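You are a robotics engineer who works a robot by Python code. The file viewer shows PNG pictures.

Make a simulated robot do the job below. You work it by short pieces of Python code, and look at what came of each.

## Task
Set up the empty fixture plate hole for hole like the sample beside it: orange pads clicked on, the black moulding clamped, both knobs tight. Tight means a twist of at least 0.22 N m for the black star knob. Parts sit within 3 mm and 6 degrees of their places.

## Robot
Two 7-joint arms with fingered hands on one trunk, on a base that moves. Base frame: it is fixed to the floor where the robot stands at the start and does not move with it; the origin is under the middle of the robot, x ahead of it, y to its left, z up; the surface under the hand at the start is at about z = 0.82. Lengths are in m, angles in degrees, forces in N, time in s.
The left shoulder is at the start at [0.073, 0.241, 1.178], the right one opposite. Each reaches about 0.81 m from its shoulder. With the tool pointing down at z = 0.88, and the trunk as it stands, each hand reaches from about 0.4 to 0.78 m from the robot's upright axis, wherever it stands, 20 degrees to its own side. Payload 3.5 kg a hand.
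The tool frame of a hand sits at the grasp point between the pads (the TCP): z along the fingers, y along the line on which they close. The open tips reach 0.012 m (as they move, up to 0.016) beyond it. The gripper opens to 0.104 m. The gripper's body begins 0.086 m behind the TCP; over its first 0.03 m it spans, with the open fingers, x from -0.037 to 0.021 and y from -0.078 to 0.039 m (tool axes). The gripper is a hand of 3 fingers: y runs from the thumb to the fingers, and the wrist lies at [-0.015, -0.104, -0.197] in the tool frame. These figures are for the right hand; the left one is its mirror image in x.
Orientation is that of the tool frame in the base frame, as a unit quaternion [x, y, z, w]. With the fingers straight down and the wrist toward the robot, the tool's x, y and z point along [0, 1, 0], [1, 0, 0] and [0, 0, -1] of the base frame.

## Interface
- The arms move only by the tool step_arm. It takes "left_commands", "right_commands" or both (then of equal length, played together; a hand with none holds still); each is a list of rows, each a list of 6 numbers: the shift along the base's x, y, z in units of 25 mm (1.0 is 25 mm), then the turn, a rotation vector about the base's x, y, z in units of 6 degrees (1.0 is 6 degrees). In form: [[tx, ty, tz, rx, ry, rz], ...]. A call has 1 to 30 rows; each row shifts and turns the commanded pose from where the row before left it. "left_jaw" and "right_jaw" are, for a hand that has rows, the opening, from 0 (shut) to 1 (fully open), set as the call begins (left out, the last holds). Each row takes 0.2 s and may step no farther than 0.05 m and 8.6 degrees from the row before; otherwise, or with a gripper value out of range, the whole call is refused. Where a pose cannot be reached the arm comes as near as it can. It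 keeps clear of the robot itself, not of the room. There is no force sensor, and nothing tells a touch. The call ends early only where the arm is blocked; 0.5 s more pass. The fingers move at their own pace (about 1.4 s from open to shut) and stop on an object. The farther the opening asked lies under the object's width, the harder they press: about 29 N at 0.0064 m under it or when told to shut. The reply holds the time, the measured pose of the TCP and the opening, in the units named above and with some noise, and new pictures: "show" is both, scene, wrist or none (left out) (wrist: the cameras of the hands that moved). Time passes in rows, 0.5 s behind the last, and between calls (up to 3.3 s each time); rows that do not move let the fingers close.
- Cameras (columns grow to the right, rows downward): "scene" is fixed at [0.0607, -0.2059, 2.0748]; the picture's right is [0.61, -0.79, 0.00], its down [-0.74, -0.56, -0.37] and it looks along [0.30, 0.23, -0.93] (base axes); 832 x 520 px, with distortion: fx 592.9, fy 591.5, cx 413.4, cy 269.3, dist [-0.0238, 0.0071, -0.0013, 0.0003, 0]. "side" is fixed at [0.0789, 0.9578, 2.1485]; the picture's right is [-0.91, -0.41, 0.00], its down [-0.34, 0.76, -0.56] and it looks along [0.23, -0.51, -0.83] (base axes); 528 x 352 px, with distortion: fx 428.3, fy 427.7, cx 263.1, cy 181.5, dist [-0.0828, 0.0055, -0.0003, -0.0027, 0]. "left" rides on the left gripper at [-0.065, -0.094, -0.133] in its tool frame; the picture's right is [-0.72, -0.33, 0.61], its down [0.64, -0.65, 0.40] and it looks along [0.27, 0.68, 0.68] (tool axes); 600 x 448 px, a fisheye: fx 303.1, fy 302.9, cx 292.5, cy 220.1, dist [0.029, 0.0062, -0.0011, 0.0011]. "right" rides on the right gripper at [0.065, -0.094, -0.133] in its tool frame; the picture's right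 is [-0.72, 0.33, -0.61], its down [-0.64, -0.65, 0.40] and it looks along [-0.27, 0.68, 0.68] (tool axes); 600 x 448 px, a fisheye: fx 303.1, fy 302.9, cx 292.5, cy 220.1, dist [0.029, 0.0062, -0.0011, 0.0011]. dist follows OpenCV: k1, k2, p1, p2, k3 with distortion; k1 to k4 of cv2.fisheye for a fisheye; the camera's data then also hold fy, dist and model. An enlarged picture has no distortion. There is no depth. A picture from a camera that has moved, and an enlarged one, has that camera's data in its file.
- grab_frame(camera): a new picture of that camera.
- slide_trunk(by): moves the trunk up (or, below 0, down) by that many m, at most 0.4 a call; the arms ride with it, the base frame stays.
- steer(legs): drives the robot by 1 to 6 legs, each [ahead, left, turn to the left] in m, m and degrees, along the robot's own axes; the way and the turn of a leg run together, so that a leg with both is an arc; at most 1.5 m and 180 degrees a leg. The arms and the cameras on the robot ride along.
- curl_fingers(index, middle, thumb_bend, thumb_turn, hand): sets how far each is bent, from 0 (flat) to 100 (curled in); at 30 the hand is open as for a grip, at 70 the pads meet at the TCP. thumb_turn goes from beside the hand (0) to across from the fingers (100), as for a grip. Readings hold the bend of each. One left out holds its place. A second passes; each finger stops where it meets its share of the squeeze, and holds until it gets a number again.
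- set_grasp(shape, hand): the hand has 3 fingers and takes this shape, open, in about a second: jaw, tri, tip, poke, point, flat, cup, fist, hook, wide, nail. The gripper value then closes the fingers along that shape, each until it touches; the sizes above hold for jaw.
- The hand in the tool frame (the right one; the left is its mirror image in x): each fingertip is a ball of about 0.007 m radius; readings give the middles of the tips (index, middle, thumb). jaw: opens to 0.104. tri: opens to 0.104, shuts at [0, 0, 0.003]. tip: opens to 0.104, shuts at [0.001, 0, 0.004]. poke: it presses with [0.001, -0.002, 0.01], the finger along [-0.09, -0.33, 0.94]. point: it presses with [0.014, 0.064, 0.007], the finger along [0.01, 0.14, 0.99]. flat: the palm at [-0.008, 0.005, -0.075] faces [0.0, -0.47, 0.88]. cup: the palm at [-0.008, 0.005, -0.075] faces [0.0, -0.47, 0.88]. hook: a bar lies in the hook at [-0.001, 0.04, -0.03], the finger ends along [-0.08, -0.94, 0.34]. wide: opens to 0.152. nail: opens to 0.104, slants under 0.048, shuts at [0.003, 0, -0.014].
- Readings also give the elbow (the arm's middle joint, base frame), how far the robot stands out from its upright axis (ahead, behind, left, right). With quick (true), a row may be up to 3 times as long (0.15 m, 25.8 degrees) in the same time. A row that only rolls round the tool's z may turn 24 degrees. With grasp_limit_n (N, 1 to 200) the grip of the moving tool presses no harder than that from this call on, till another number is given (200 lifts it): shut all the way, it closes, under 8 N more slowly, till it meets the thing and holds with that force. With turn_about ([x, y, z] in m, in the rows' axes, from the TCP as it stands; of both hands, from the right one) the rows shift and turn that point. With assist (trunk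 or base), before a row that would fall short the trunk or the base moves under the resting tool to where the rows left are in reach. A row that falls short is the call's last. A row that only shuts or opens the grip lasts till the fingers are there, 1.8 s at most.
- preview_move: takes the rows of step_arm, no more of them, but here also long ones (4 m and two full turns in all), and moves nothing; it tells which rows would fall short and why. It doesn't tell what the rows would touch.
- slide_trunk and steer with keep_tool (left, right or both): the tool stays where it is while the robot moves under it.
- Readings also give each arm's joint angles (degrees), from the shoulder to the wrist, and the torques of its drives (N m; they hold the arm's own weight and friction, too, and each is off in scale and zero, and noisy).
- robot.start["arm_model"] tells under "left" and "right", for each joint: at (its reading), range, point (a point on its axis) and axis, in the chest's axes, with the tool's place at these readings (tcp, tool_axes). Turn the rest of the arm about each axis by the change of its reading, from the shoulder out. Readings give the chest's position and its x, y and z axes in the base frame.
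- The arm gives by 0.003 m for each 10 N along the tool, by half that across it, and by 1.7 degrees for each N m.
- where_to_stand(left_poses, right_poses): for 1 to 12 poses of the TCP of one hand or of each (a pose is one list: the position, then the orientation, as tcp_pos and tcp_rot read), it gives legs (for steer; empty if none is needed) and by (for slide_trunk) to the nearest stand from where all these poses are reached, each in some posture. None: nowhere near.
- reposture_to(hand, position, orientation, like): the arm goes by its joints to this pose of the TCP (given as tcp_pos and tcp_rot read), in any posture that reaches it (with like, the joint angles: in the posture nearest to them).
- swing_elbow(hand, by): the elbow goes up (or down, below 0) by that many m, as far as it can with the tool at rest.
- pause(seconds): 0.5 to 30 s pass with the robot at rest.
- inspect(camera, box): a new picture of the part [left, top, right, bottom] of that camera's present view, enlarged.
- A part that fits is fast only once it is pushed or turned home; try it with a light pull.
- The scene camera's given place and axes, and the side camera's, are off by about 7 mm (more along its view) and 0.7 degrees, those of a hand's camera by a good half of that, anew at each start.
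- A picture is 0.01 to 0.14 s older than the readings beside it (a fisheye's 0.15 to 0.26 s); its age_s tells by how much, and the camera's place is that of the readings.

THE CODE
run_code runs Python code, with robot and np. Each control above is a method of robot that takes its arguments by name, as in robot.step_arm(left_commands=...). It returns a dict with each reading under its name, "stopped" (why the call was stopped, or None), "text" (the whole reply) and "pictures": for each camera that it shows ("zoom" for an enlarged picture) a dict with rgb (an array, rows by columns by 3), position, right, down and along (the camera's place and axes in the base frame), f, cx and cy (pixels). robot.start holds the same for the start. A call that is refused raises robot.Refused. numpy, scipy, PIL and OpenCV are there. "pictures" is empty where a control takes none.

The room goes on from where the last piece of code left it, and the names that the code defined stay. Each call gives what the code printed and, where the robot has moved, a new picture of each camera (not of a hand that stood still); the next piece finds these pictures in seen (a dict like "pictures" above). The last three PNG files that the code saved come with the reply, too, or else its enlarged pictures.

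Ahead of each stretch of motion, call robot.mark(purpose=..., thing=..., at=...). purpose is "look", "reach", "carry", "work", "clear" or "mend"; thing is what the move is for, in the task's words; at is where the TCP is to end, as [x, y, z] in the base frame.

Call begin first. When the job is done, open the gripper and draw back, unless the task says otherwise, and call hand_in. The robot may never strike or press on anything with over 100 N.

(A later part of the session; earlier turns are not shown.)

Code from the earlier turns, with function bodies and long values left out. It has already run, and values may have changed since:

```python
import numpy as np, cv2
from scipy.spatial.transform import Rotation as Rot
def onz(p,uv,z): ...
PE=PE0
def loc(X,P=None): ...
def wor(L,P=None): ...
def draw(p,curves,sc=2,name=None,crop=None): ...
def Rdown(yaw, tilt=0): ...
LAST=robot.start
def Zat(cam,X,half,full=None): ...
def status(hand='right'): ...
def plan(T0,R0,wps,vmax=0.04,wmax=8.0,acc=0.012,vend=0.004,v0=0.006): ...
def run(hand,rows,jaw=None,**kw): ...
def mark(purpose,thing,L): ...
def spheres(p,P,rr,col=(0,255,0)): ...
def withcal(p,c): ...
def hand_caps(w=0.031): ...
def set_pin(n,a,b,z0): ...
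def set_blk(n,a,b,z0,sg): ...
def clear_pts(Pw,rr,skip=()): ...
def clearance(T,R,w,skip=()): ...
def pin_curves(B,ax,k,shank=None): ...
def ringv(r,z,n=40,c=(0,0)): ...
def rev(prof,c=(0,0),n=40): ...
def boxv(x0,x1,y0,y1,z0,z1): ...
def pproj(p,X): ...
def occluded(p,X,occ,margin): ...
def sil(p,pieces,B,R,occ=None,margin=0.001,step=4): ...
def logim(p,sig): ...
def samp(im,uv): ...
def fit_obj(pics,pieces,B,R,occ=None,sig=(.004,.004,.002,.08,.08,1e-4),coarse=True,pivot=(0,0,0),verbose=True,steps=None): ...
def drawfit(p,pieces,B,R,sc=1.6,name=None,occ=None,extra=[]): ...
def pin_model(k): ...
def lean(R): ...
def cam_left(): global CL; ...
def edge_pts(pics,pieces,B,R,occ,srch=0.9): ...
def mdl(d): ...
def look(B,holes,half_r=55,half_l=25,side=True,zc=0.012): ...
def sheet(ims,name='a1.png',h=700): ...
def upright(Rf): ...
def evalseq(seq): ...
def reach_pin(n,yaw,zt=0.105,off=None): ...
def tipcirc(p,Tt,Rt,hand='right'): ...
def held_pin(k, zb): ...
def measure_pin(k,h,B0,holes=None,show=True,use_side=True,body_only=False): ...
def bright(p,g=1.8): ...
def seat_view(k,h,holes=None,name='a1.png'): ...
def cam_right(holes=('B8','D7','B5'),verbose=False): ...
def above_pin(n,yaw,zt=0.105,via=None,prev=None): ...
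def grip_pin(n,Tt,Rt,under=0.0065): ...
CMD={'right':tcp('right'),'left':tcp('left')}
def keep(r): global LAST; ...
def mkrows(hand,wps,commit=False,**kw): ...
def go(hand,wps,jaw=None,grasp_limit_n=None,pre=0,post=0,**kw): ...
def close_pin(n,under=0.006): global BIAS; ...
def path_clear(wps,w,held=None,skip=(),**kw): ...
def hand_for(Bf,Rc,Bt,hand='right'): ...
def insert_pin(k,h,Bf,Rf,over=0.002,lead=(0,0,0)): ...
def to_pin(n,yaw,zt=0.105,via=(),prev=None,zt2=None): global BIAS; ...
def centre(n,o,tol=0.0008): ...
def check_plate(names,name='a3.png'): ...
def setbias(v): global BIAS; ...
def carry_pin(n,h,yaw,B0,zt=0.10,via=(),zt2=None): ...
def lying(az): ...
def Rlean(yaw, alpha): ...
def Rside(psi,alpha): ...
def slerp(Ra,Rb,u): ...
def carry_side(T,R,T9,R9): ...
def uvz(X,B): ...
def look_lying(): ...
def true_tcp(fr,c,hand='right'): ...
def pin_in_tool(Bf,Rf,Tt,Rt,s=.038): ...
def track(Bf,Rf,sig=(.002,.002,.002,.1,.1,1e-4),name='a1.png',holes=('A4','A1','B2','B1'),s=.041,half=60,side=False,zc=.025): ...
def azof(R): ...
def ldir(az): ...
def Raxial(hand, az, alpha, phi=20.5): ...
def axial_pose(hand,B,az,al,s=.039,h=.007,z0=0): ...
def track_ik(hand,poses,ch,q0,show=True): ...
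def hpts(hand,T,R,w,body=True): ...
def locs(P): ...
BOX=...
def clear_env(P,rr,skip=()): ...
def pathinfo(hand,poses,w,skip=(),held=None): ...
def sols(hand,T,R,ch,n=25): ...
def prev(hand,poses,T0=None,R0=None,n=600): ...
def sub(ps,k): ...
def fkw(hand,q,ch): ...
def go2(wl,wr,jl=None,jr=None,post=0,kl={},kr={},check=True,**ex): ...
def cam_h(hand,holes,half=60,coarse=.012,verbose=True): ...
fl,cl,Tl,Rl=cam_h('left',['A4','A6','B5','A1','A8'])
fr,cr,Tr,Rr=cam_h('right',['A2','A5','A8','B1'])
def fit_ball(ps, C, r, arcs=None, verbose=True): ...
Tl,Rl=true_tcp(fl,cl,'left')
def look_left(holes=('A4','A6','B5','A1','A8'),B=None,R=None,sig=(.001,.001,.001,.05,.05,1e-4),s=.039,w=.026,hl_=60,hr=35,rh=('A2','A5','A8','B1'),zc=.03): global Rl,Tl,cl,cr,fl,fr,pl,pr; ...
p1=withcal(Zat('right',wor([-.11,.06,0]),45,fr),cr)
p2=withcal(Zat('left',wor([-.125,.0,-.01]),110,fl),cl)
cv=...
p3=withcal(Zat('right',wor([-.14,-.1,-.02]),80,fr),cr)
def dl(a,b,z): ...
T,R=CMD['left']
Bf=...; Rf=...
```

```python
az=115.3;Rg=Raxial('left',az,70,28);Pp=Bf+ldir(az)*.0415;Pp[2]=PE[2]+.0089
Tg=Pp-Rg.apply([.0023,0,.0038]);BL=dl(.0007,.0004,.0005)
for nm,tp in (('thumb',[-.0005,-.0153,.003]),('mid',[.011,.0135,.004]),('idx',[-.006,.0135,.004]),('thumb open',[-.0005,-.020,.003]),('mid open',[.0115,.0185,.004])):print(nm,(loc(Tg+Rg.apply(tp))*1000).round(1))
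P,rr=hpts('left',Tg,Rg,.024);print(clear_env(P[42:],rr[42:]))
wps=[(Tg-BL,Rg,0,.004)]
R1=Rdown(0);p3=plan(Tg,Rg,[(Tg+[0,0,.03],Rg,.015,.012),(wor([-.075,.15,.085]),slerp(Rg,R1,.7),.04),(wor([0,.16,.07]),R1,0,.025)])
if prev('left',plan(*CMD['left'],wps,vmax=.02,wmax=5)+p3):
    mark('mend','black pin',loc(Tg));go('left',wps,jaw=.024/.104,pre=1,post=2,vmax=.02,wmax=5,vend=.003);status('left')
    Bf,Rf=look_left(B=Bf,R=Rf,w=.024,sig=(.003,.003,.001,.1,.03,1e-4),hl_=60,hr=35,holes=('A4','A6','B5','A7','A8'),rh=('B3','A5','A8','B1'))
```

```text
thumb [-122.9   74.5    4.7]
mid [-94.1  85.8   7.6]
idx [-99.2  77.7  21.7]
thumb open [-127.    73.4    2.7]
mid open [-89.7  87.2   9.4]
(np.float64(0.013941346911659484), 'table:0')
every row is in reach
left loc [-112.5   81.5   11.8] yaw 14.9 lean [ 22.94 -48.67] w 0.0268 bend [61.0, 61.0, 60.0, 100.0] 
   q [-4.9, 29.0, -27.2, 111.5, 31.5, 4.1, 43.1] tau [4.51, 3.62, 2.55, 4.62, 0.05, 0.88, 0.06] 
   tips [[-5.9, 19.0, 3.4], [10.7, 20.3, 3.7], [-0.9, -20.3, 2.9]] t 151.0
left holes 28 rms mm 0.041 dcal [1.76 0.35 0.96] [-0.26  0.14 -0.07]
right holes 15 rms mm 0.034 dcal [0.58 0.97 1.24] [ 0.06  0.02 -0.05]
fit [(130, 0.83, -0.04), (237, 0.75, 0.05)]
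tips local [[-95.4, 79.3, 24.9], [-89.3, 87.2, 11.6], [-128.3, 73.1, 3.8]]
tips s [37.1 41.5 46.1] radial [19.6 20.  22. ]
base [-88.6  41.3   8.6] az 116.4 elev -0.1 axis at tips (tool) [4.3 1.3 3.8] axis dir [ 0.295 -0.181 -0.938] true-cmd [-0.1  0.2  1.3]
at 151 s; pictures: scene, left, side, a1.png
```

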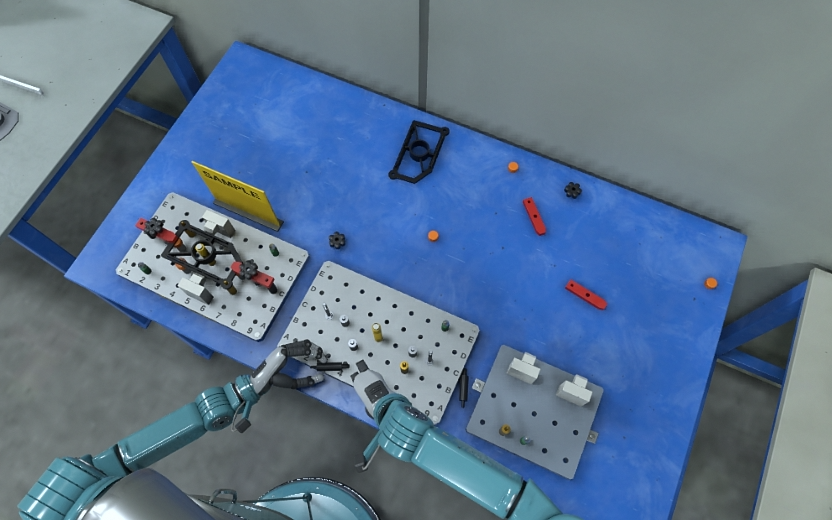

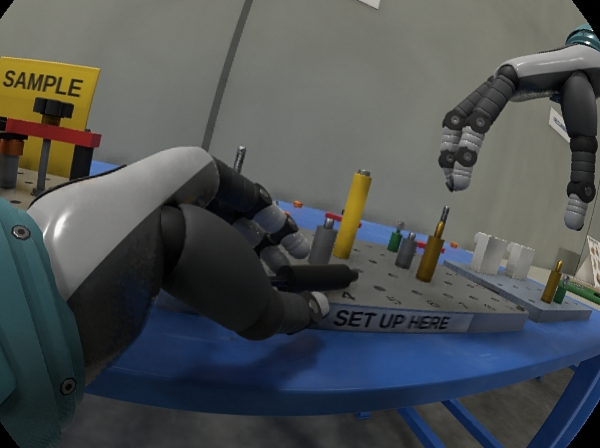

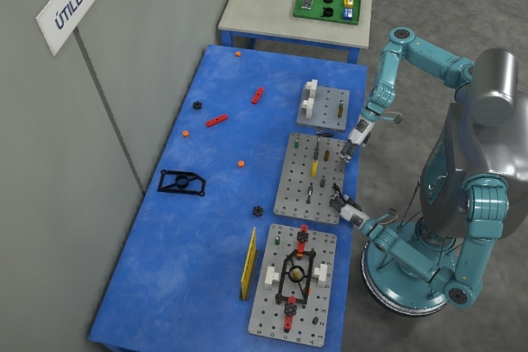

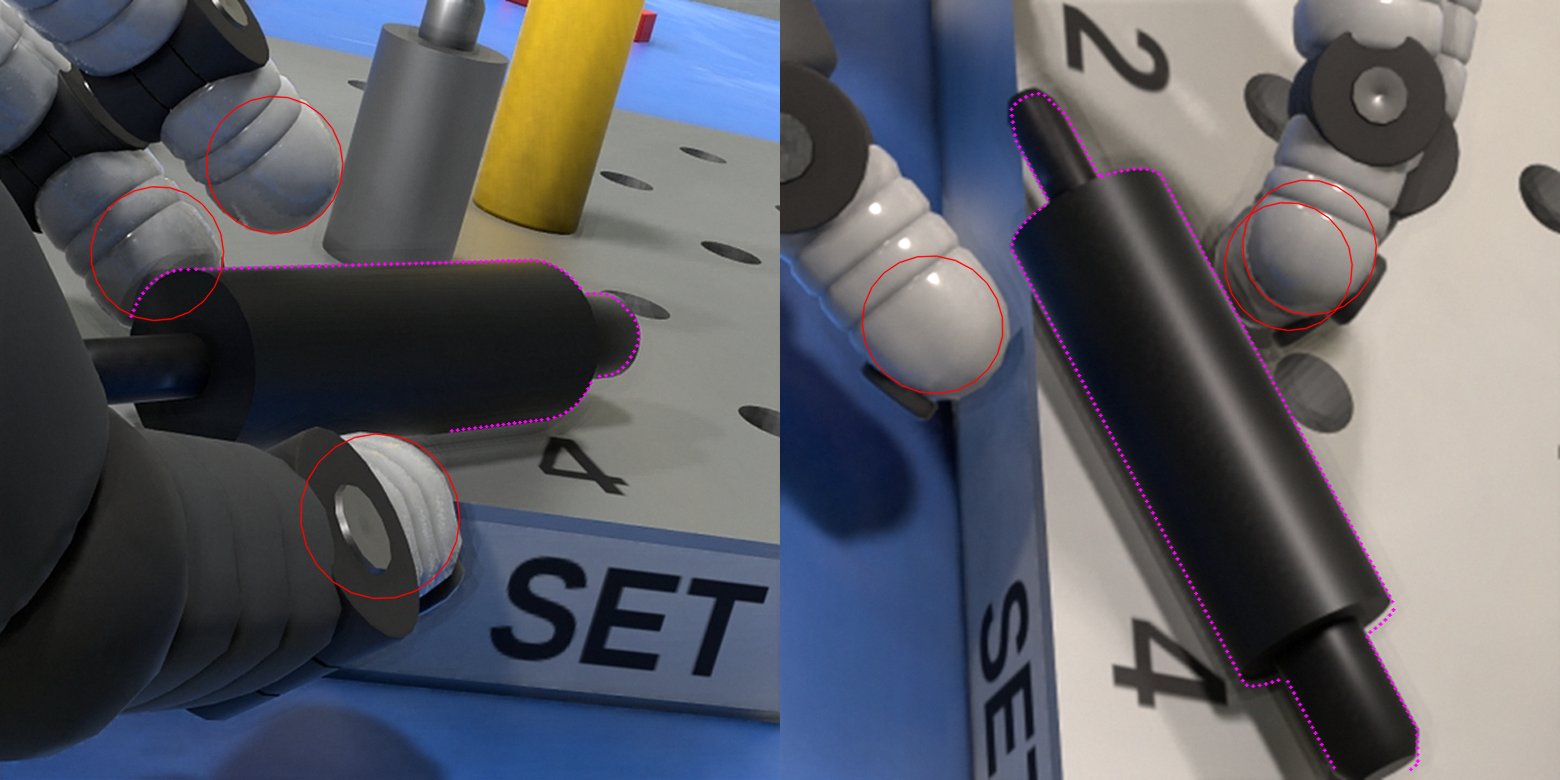

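```python
T,R=CMD['left'];go('left',[(T-[0,0,.0018],R)])
run('left',[[0.]*6],jaw=.0118/.104);status('left')
Bf,Rf=look_left(B=Bf,R=Rf,w=.014,sig=(.003,.003,.002,.1,.1,1e-4),hl_=60,hr=35,holes=('A4','A6','B5','A7','A8'),rh=('B3','A5','A8','B1'))
```

```text
left loc [-112.1   79.8   11.6] yaw 15.0 lean [ 23.1  -48.63] w 0.016 bend [66.0, 65.0, 65.0, 100.0] 
   q [-4.7, 29.1, -27.4, 111.1, 31.5, 4.6, 43.1] tau [2.7, 3.51, 1.65, 3.01, -0.09, 0.19, -0.08] 
   tips [[-5.7, 12.9, 3.4], [11.0, 13.5, 3.8], [0.2, -11.5, 0.8]] t 152.8
left holes 25 rms mm 0.035 dcal [-0.5   0.37  1.29] [-0.34  0.12  0.02]
right holes 16 rms mm 0.037 dcal [0.42 0.71 1.32] [ 0.01  0.04 -0.07]
fit [(121, 0.88, -0.05), (206, 0.76, 0.07)]
tips local [[-100.4, 78.3, 20.7], [-94.8, 86.0, 7.0], [-120.9, 77.7, 6.1]]
tips s [38.2 43.4 44.9] radial [13.  12.7 15. ]
base [-91.2  40.9   8.8] az 110.8 elev -0.2 axis at tips (tool) [3.5 3.1 3.8] axis dir [ 0.341 -0.094 -0.935] true-cmd [0.1 0.5 1.7]
at 153 s; pictures: scene, left, side, a1.png
```

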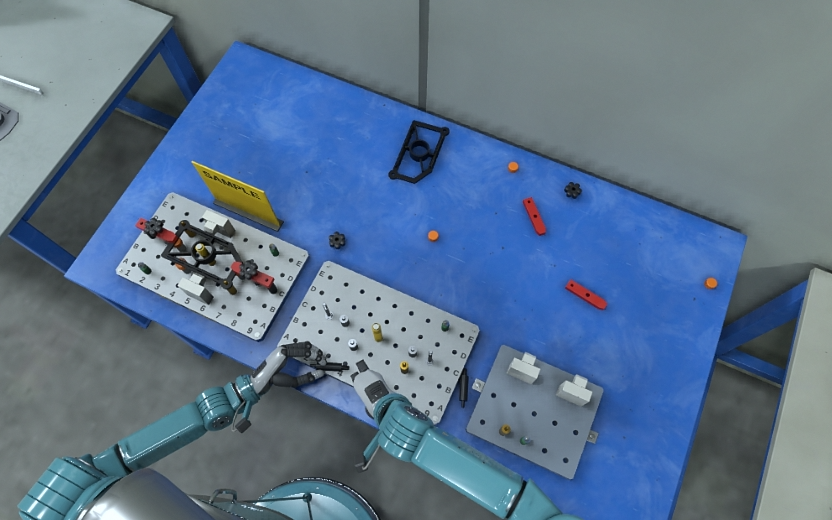

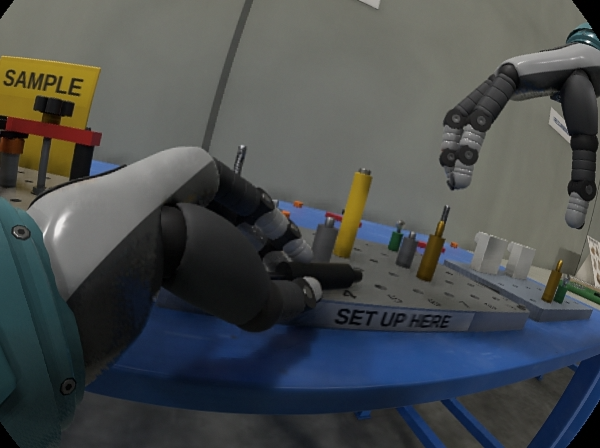

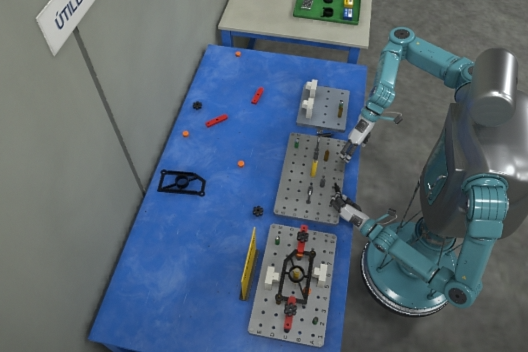

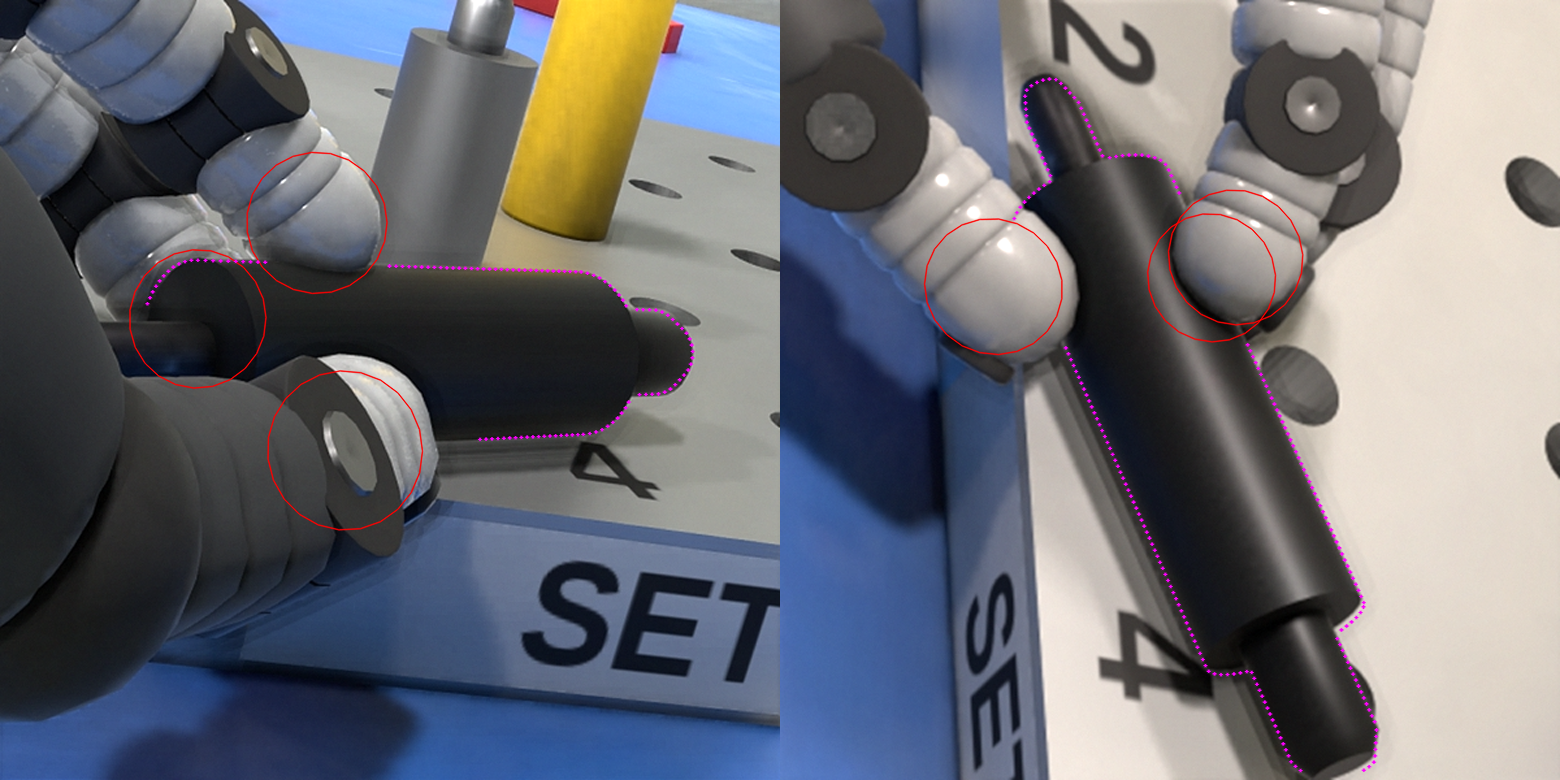

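```python
T,R=CMD['left'];T1=T+dl(.012,.004,.024)
R1=Rdown(0);w3=[(wor([-.075,.14,.085]),slerp(R,R1,.65),.04),(wor([0,.16,.068]),R1,0,.025)]
p0=plan(T,R,[(T+[0,0,.008],R,.004,.008),(T1,R,0,.010)],v0=.004,vend=.006);p3=plan(T1,R,w3)
if prev('left',p0+p3+[(wor([0,.16,.04]),R1)]):
    hp=held_pin('black',.047);hp=(hp[0]*[-1,1,1],hp[1]);pathinfo('left',p3,.014,held=hp)
    mark('mend','black pin',[0,.16,.068]);go('left',[(T+[0,0,.008],R,.004,.008),(T1,R,0,.010)],v0=.004,vend=.006,post=1);status('left')
    Bf,Rf=look_left(B=Bf+dl(.012,.004,.018),R=Rf*Rot.from_euler('y',-6,degrees=True),w=.014,s=.044,sig=(.003,.003,.004,.15,.15,1e-4),hl_=60,hr=35,holes=('A4','A6','B5','A7','A8'),rh=('B3','A5','A8','B1'))
```

```text
every row is in reach
parts [49, 52, 52, 48, 46, 45, 43, 34, 23, 16, 17, 22, 25] studC2
env [20, 25, 33, 35, 42, 54, 60, 62, 60, 58, 55, 53, 53] plate:36
held [9, 10, 11, 14, 17, 21, 23, 21, 17, 12, 8, 5, 4] plate:0
left loc [-100.1   84.9   34.6] yaw 14.9 lean [ 22.94 -48.67] w 0.015 bend [69.0, 65.0, 65.0, 100.0] 
   q [-3.6, 28.9, -24.8, 114.7, 32.4, -0.9, 43.7] tau [4.35, 2.68, 2.89, 4.92, 0.08, 1.26, 0.06] 
   tips [[-5.9, 10.6, 2.7], [12.1, 13.6, 3.8], [-0.7, -10.9, 1.3]] t 154.3
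left holes 40 rms mm 0.048 dcal [ 0.57 -0.11 -0.15] [-0.33  0.21  0.01]
right holes 17 rms mm 0.029 dcal [0.54 0.91 1.19] [ 0.05  0.03 -0.06]
fit [(109, 0.81, -0.06), (195, 0.89, -0.03)]
tips local [[-91.1, 82.0, 44.0], [-82.8, 90.3, 30.0], [-108.8, 80.7, 30.8]]
tips s [41.8 43.  44.5] radial [13.1 13.5 14.4]
base [-78.7  46.   22.5] az 112.9 elev 12.5 axis at tips (tool) [4.4 2.5 3.8] axis dir [ 0.136 -0.03  -0.99 ] true-cmd [-0.3  0.2  1.6]
at 154 s; pictures: scene, left, side, a1.png
```

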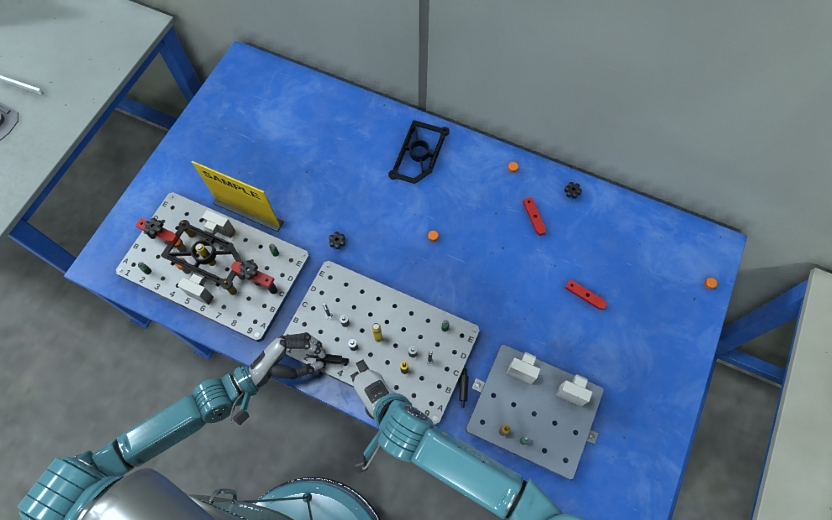

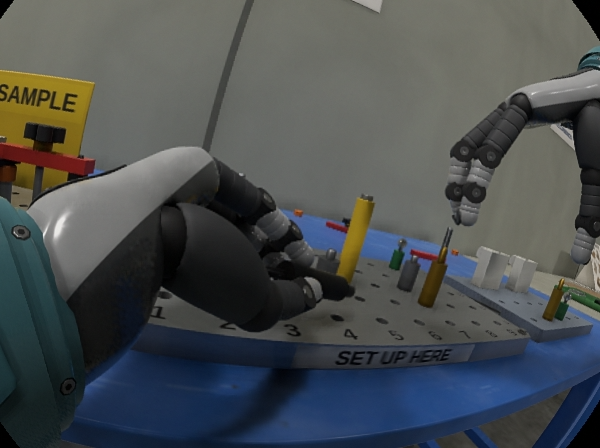

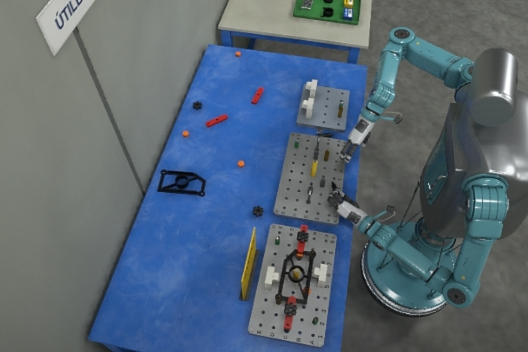

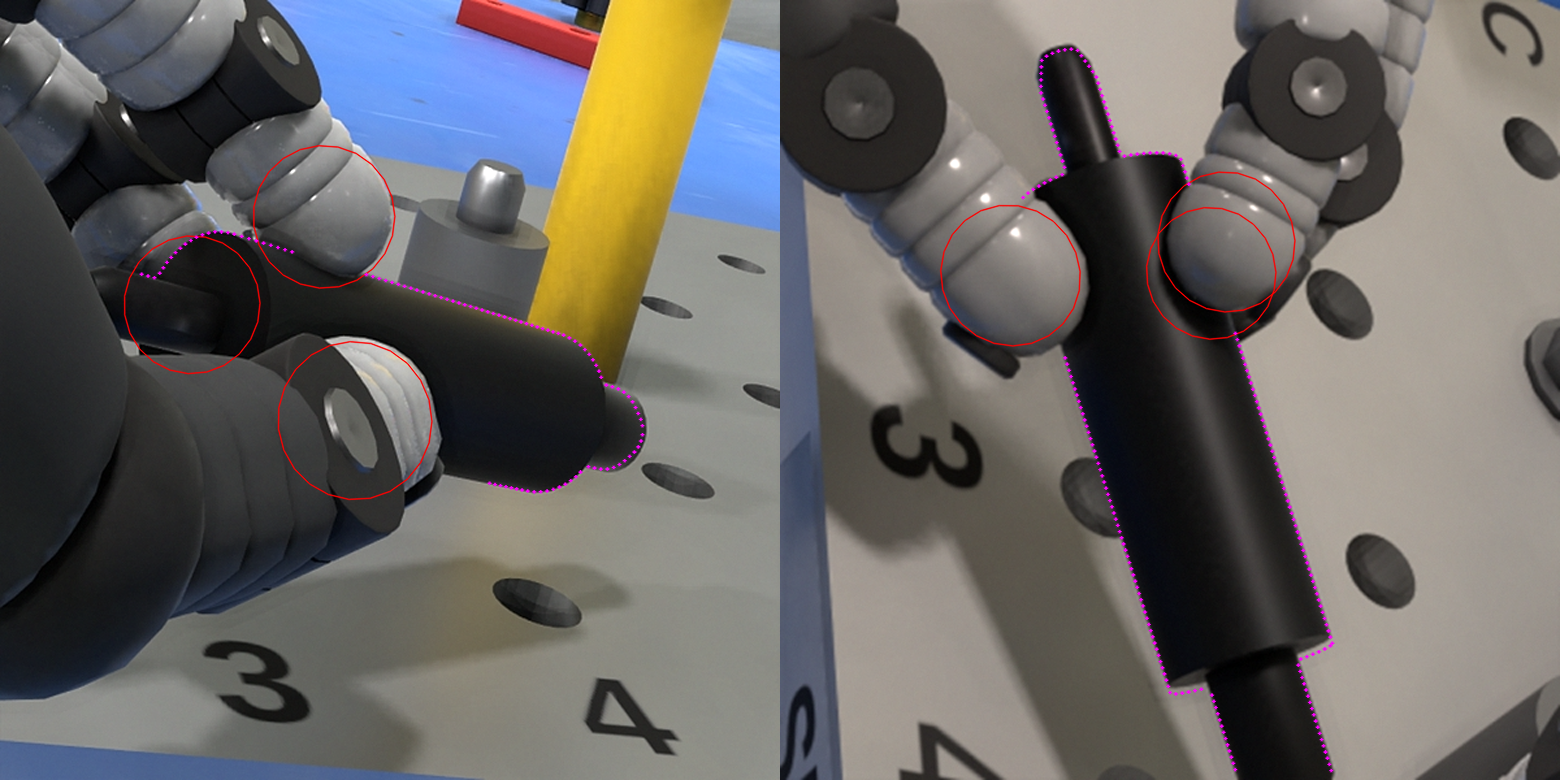

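```python
T,R=CMD['left'];T0=T-dl(.012,.004,.024)+[0,0,.0008]
mark('mend','black pin',loc(T0));go('left',[(T0+[0,0,.007],R,.004,.014),(T0,R,0,.007)],v0=.010,vend=.005);status('left')
keep(robot.curl_fingers(index=66.5,hand='left'));status('left')
Bf,Rf=look_left(B=wor([-.091,.041,.0089]),R=lying(112)*Rot.from_euler('y',-2,degrees=True),w=.014,s=.044,sig=(.003,.003,.002,.1,.1,1e-4),hl_=60,hr=35,holes=('A4','A6','B5','A7','A8'),rh=('B3','A5','A8','B1'))
```

```text
left loc [-111.    80.4   12. ] yaw 15.1 lean [ 23.08 -48.72] w 0.0147 bend [68.0, 64.0, 65.0, 100.0] 
   q [-4.7, 29.0, -27.3, 111.3, 31.6, 4.5, 43.0] tau [3.15, 4.08, 1.67, 3.56, -0.1, 0.26, -0.07] 
   tips [[-5.9, 11.7, 2.1], [11.0, 13.7, 4.2], [-0.1, -12.1, 2.2]] t 155.4
left loc [-111.2   81.2   11.8] yaw 15.1 lean [ 23.16 -48.57] w 0.0105 bend [65.0, 64.0, 64.0, 100.0] 
   q [-4.7, 29.1, -27.3, 111.3, 31.6, 4.3, 43.0] tau [3.48, 3.05, 2.28, 4.0, -0.03, 0.6, -0.02] 
   tips [[-7.4, 16.4, 1.4], [11.2, 14.6, 4.1], [-2.2, -9.0, 1.9]] t 156.4
left holes 26 rms mm 0.045 dcal [1.38 0.12 0.24] [-0.28  0.22  0.01]
right holes 16 rms mm 0.021 dcal [0.41 0.73 1.09] [ 0.02  0.04 -0.06]
fit [(119, 0.88, -0.06), (189, 0.76, 0.05)]
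tips local [[-98.7, 79.8, 25.0], [-93.7, 85.9, 7.9], [-119.1, 76.0, 9.4]]
tips s [40.5 44.1 44.5] radial [16.9 13.1 14.1]
base [-89.2  40.2   8.8] az 112.2 elev 0.7 axis at tips (tool) [3.9 3.7 3.8] axis dir [ 0.318 -0.112 -0.942] true-cmd [0.1 0.3 1.6]
at 156 s; pictures: scene, left, side, a1.png
```

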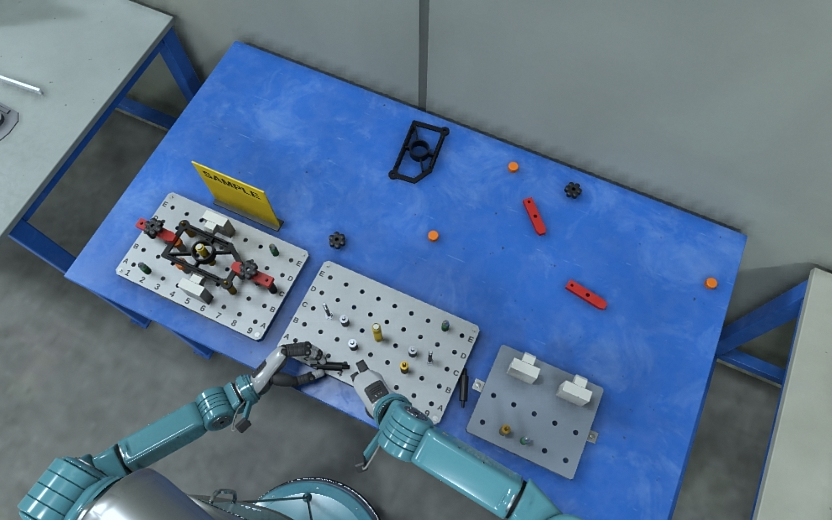

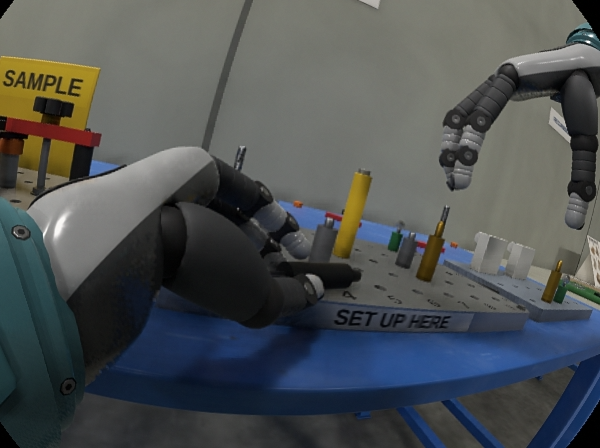

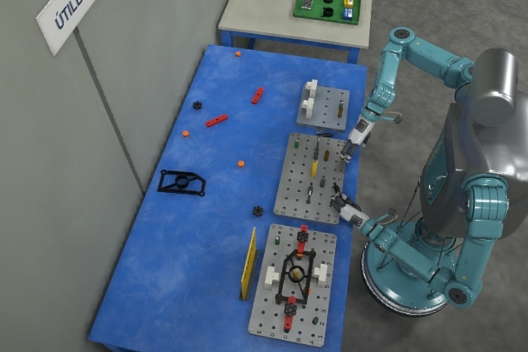

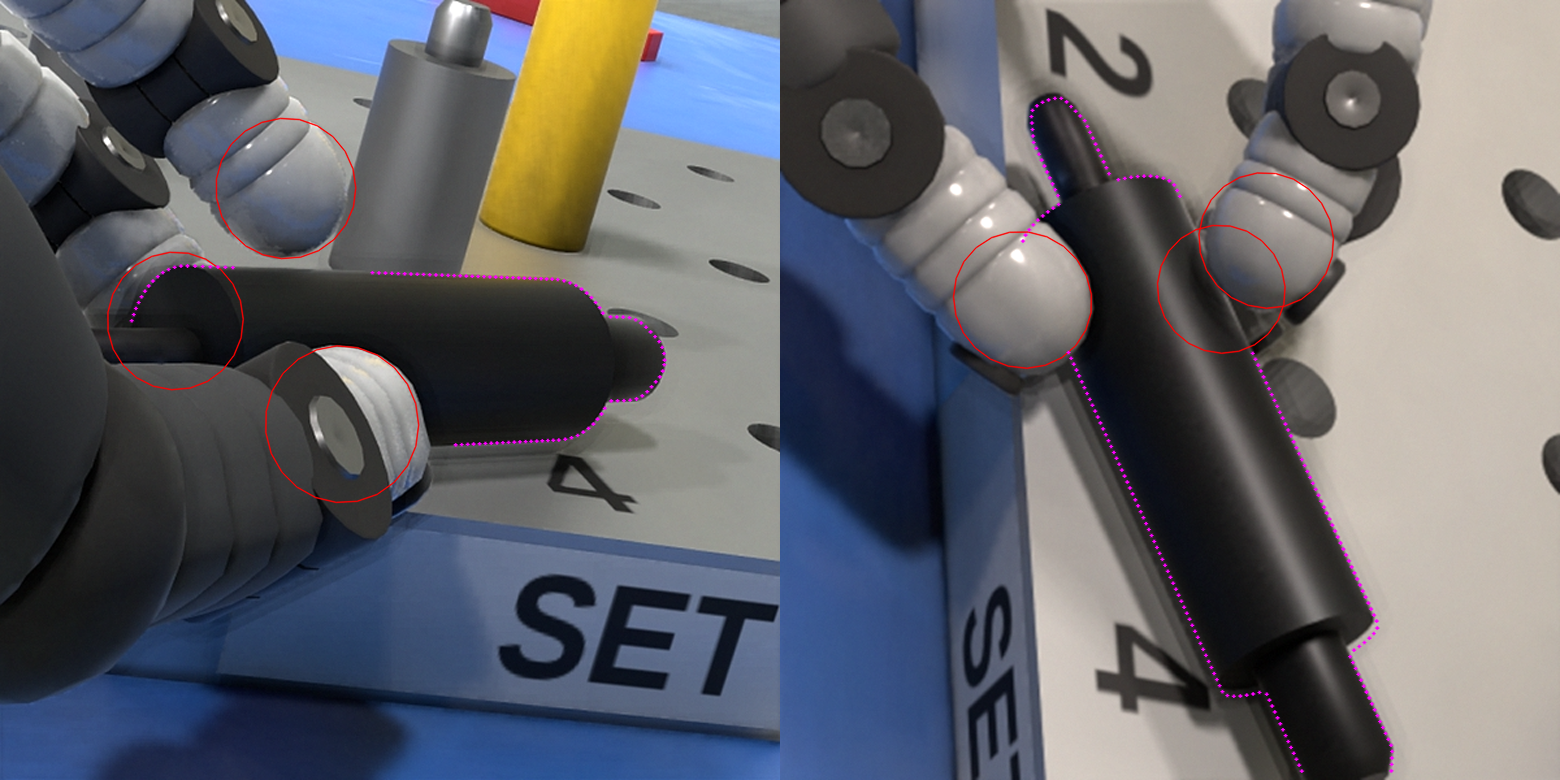

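```python
T,R=CMD['left'];go('left',[(T-[0,0,.0012],R)],post=1);status('left')
LK=dict(hl_=60,hr=35,holes=('A4','A6','B5','A7','A8'),rh=('B3','A5','A8','B1'))
Bf,Rf=look_left(B=Bf,R=Rf,w=.014,s=.044,sig=(.002,.002,.002,.1,.1,1e-4),**LK)
```

```text
left loc [-111.3   81.3   11.6] yaw 15.1 lean [ 23.11 -48.64] w 0.0104 bend [65.0, 64.0, 65.0, 100.0] 
   q [-4.7, 29.1, -27.4, 111.2, 31.6, 4.5, 43.0] tau [3.16, 3.85, 1.79, 3.39, -0.07, 0.41, -0.07] 
   tips [[-7.4, 16.4, 1.4], [11.2, 14.6, 4.1], [-1.8, -9.9, 1.8]] t 156.9
left holes 27 rms mm 0.040 dcal [ 1.4  -0.01  0.23] [-0.29  0.2  -0.  ]
right holes 16 rms mm 0.020 dcal [0.4  0.73 1.06] [ 0.02  0.04 -0.06]
fit [(123, 0.88, -0.07), (194, 0.73, 0.05)]
tips local [[-98.8, 80.0, 25.0], [-93.9, 86.0, 7.8], [-119.9, 76.2, 8.7]]
tips s [40.5 44.2 44.8] radial [17.  13.1 14.8]
base [-89.4  40.2   8.8] az 112.0 elev 0.4 axis at tips (tool) [4.  3.6 3.8] axis dir [ 0.323 -0.109 -0.94 ] true-cmd [-0.1  0.4  2.7]
at 157 s; pictures: scene, side, a1.png
```

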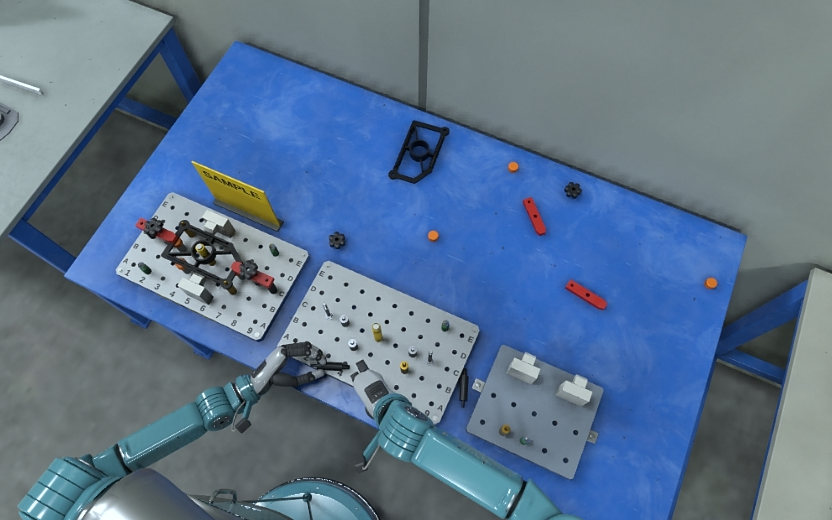

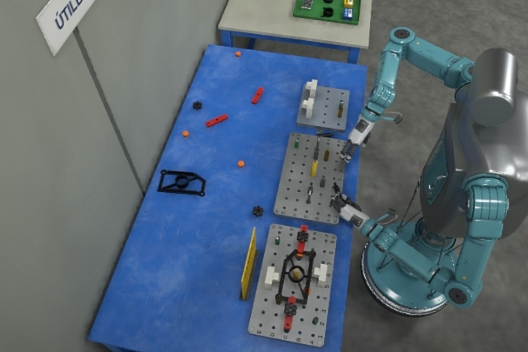

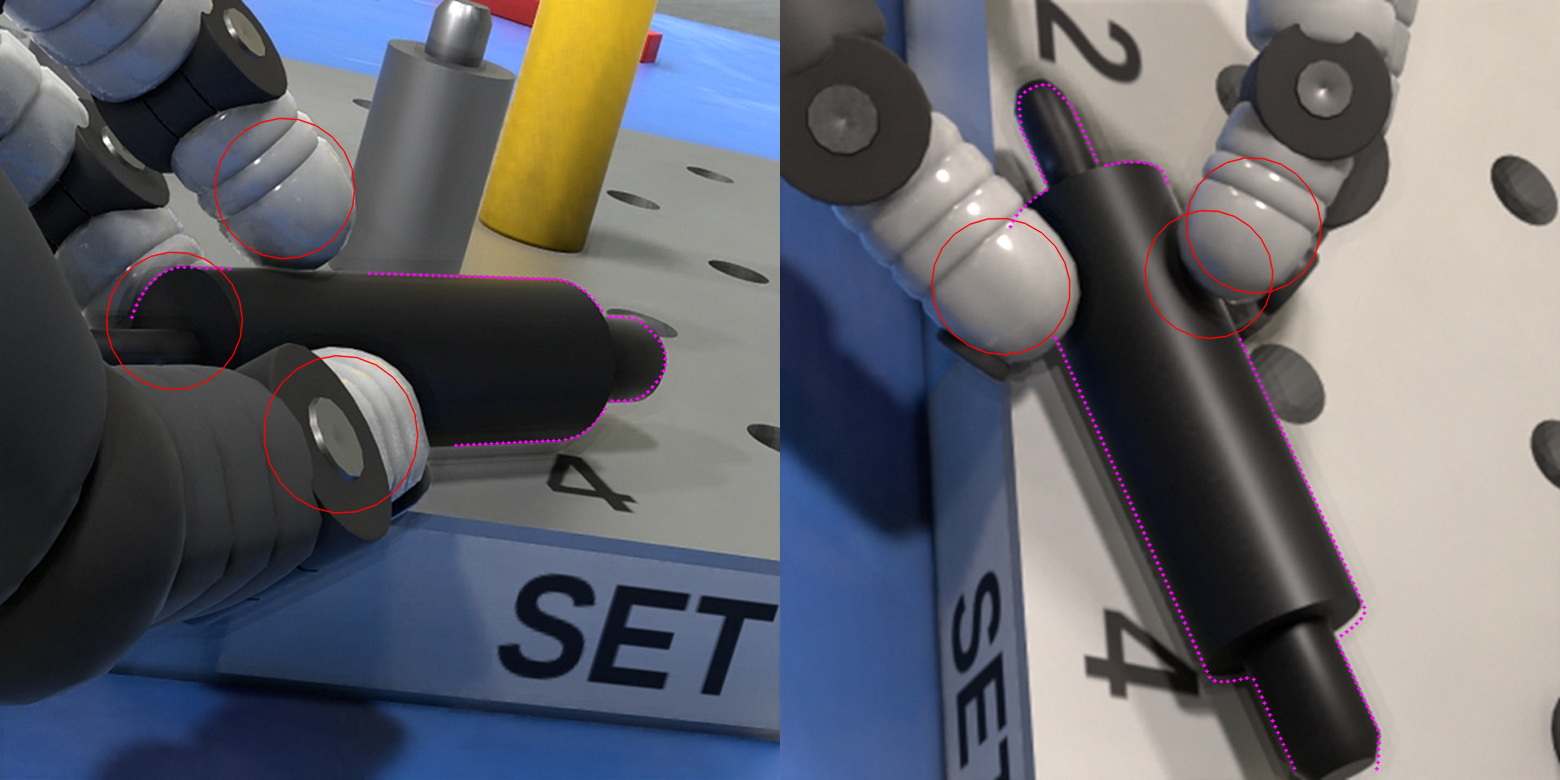

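```python
T,R=CMD['left'];Pm=Tl+Rl.apply(LAST['left_fingertips'][1])
e=ldir(112);n=ldir(22)
best=None
for sg in (1,-1):
    Q=Rot.from_rotvec(sg*e*np.radians(9));z=(Q.apply(-n))[2]
    if z<0:best=Q
Q2=[Rot.from_rotvec(sg*n*np.radians(3)) for sg in (1,-1)];Q2=max(Q2,key=lambda q:q.apply(e)[2])
Q=Q2*best;d=dl(-.0032,0,0)
T1=Pm+Q.apply(T-Pm)+d+[0,0,.0006];R1=Q*R
Tt1=Pm+Q.apply(Tl-Pm)+d;print((locs(Tt1+(Q*Rl).apply(LAST['left_fingertips']))*1000).round(1))
P,rr=hpts('left',Tt1,Q*Rl,.014);print(clear_env(P[48:],rr[48:]),clear_env(Tt1+(Q*Rl).apply(np.linspace([.037,-.078,-.086],[.037,.039,-.086],20)),np.zeros(20)))
wps=[(T+d,R,.002,.004),(T1,R1,0,.004)];R2=Rdown(0)
p3=plan(T1,R1,[(T1+dl(.008,.003,.024),R1,.012,.012),(wor([-.075,.14,.09]),slerp(R1,R2,.65),.04),(wor([0,.16,.07]),R2,0,.025)])
if prev('left',plan(T,R,wps,vmax=.004,wmax=3)+p3):
    mark('mend','black pin',loc(T1));go('left',wps,vmax=.004,wmax=3,post=2);status('left')
    Bf,Rf=look_left(B=Bf+d,R=Rf,w=.014,s=.044,sig=(.002,.002,.002,.1,.1,1e-4),**LK)
```

```text
[[-104.1   78.2   23.4]
 [ -97.1   86.     7.8]
 [-122.9   76.4    4.3]]
(np.float64(0.01712113452593865), 'table:27') (np.float64(0.010736355046508462), 'table:5')
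every row is in reach
left loc [-116.6   79.9   10.4] yaw 12.4 lean [ 25.45 -46.66] w 0.0091 bend [65.0, 64.0, 65.0, 100.0] 
   q [-4.7, 29.7, -28.6, 110.1, 27.1, 9.1, 38.6] tau [1.93, 4.58, 1.03, 1.52, -0.17, -0.31, -0.18] 
   tips [[-5.7, 15.2, 2.7], [11.0, 15.3, 4.9], [-2.5, -9.1, 0.9]] t 158.2
left holes 15 rms mm 0.035 dcal [ 0.96 -0.02  0.42] [-0.29  0.26 -0.06]
right holes 18 rms mm 0.039 dcal [0.44 0.72 1.27] [ 0.02  0.04 -0.07]
fit [(121, 0.81, -0.05), (195, 0.69, 0.08)]
tips local [[-104.2, 77.5, 22.5], [-96.5, 84.9, 9.5], [-123.3, 76.5, 7.1]]
tips s [38.8 43.2 44.5] radial [14.2 13.3 14.8]
base [-94.2  39.8   8.9] az 110.0 elev -0.2 axis at tips (tool) [3.9 4.1 3.8] axis dir [ 0.385 -0.115 -0.916] true-cmd [-0.7 -0.3  3.6]
at 158 s; pictures: scene, left, side, a1.png
```

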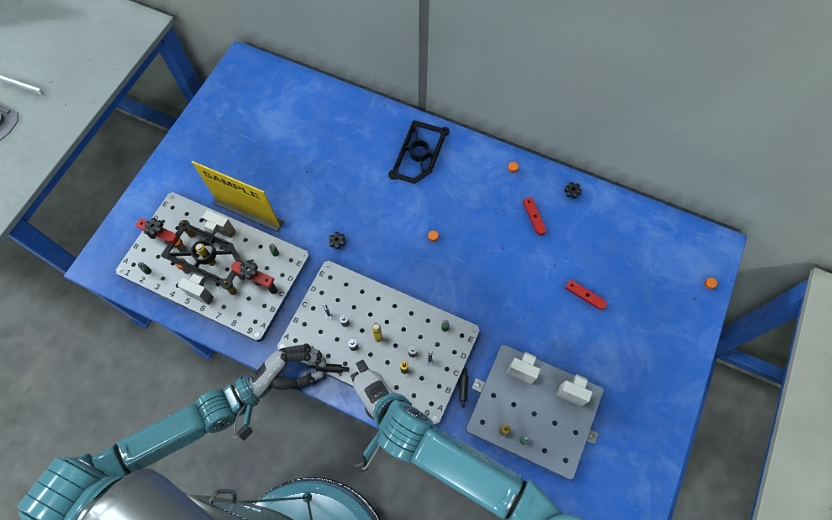

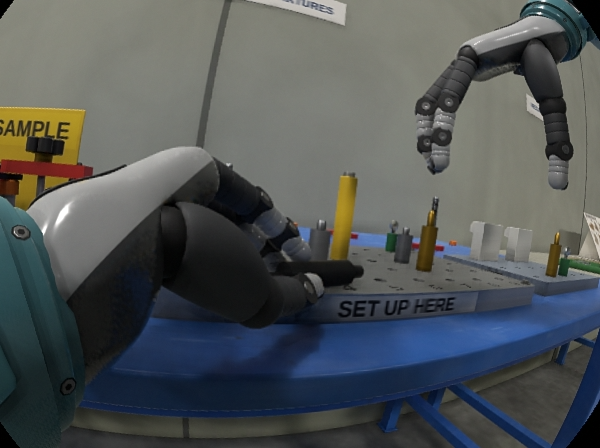

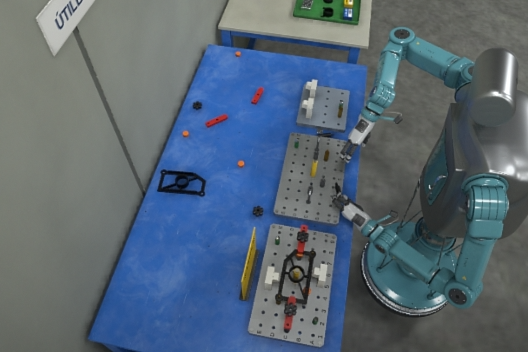

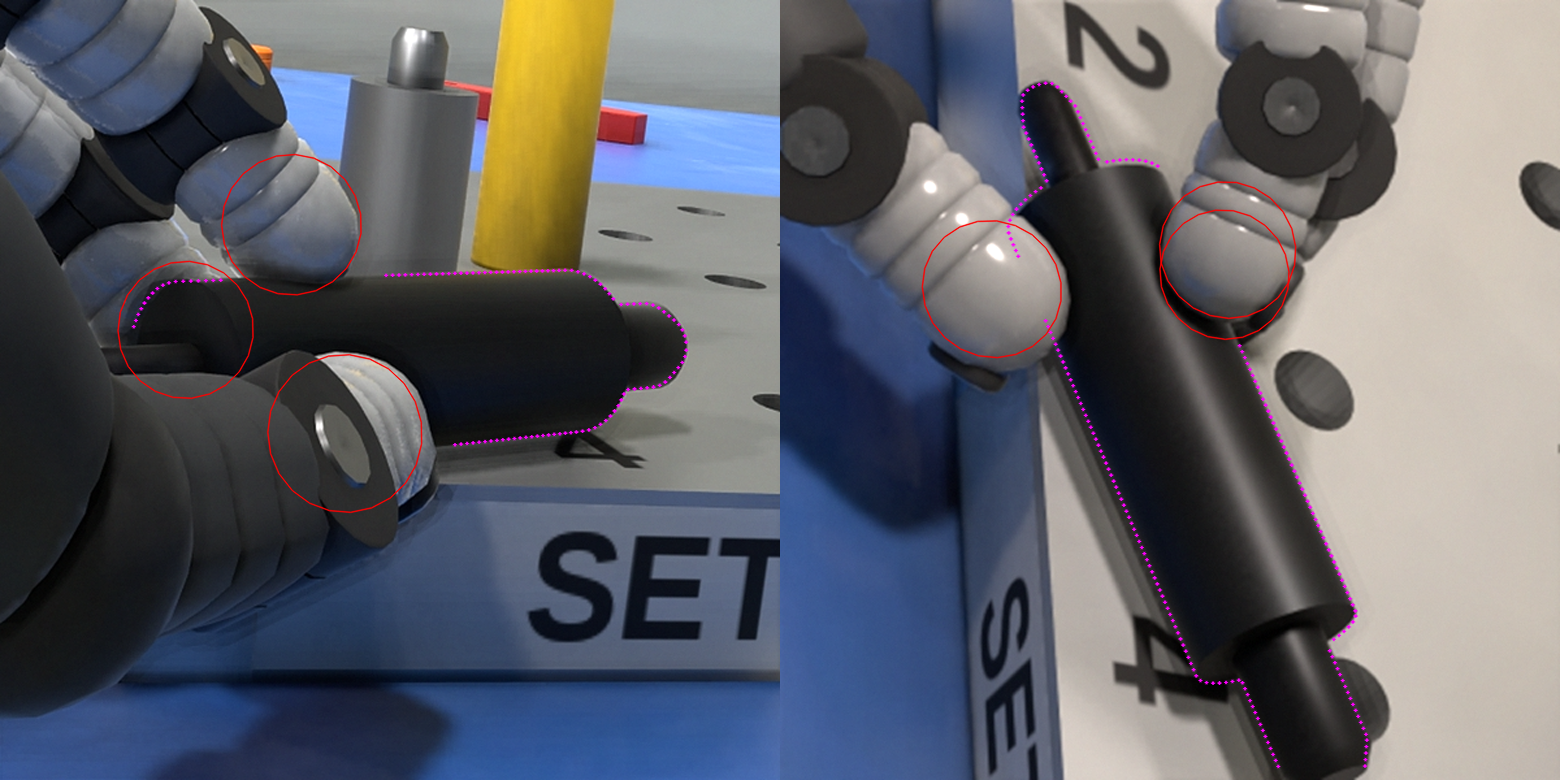

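```python
az=112;Rg=Raxial('left',az,68,36.5);Pp=Bf+Rf.apply([0,0,.0445]);Pp[2]=PE[2]+.0089;print(loc(Pp)*1000)
Pp=Pp+ldir(22)*((-.112-loc(Pp)[0])/np.cos(np.radians(22)))
Tg=Pp-Rg.apply([.0008,.003,.0038]);BL=dl(-.0001,.0002,.0011)
for nm,tp in (('thumb',[-.0003,-.011,.002]),('mid',[.011,.014,.004]),('idx',[-.006,.016,.004]),('thumb open',[-.0005,-.021,.003]),('mid open',[.0115,.02,.004])):print(nm,(loc(Tg+Rg.apply(tp))*1000).round(1))
P,rr=hpts('left',Tg,Rg,.027);print(clear_env(P[42:],rr[42:]),clear_env(Tg+Rg.apply(np.linspace([.037,-.078,-.086],[.037,.039,-.086],20)),np.zeros(20)))
print('move',(loc(Tg-BL)-loc(CMD['left'][0]))*1000,np.degrees((Rg*CMD['left'][1].inv()).magnitude()))
mark('mend','black pin',loc(Tg));go('left',[(Tg-BL,Rg,0,.004)],jaw=.027/.104,pre=1,post=2,vmax=.02,wmax=5,vend=.003);status('left')
Bf,Rf=look_left(B=Bf,R=Rf,w=.027,sig=(.003,.003,.001,.1,.03,1e-4),**LK)
```

```text
[-109.453    81.5963    8.9   ]
thumb [-124.7   80.2    2.7]
mid [-98.3  86.6   7.3]
idx [-104.1   78.2   21.1]
thumb open [-132.7   78.3   -3.1]
mid open [-93.1  87.4  10.2]
(np.float64(0.007690735321877799), 'table:0') (np.float64(0.006362751112794909), 'table:4')
move [-1.4056  2.4671  0.9766] 6.247443228058604
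left loc [-117.    83.8    7.6] yaw 6.4 lean [ 19.84 -49.14] w 0.0275 bend [60.0, 59.0, 60.0, 100.0] 
   q [1.8, 38.0, -35.6, 108.2, 29.3, 12.1, 45.0] tau [4.26, 3.95, 2.88, 4.25, 0.01, 0.89, 0.01] 
   tips [[-7.1, 19.9, 3.0], [10.7, 20.5, 3.4], [0.7, -20.4, 3.3]] t 161.5
left holes 14 rms mm 0.044 dcal [0.5  0.75 1.65] [-0.18  0.17 -0.06]
right holes 18 rms mm 0.039 dcal [0.61 1.   1.2 ] [ 0.06  0.01 -0.05]
fit [(162, 0.86, -0.02), (212, 0.82, 0.05)]
tips local [[-102.0, 79.3, 23.5], [-93.7, 88.0, 10.4], [-132.2, 79.3, -4.3]]
tips s [40.7 45.4 52.3] radial [16.1 17.7 25. ]
base [-92.4  39.3   8.7] az 112.7 elev 0.1 axis at tips (tool) [1.6 5.3 3.8] axis dir [ 0.295 -0.238 -0.925] true-cmd [-0.5  0.7  0.4]
at 162 s; pictures: scene, left, side, a1.png
```

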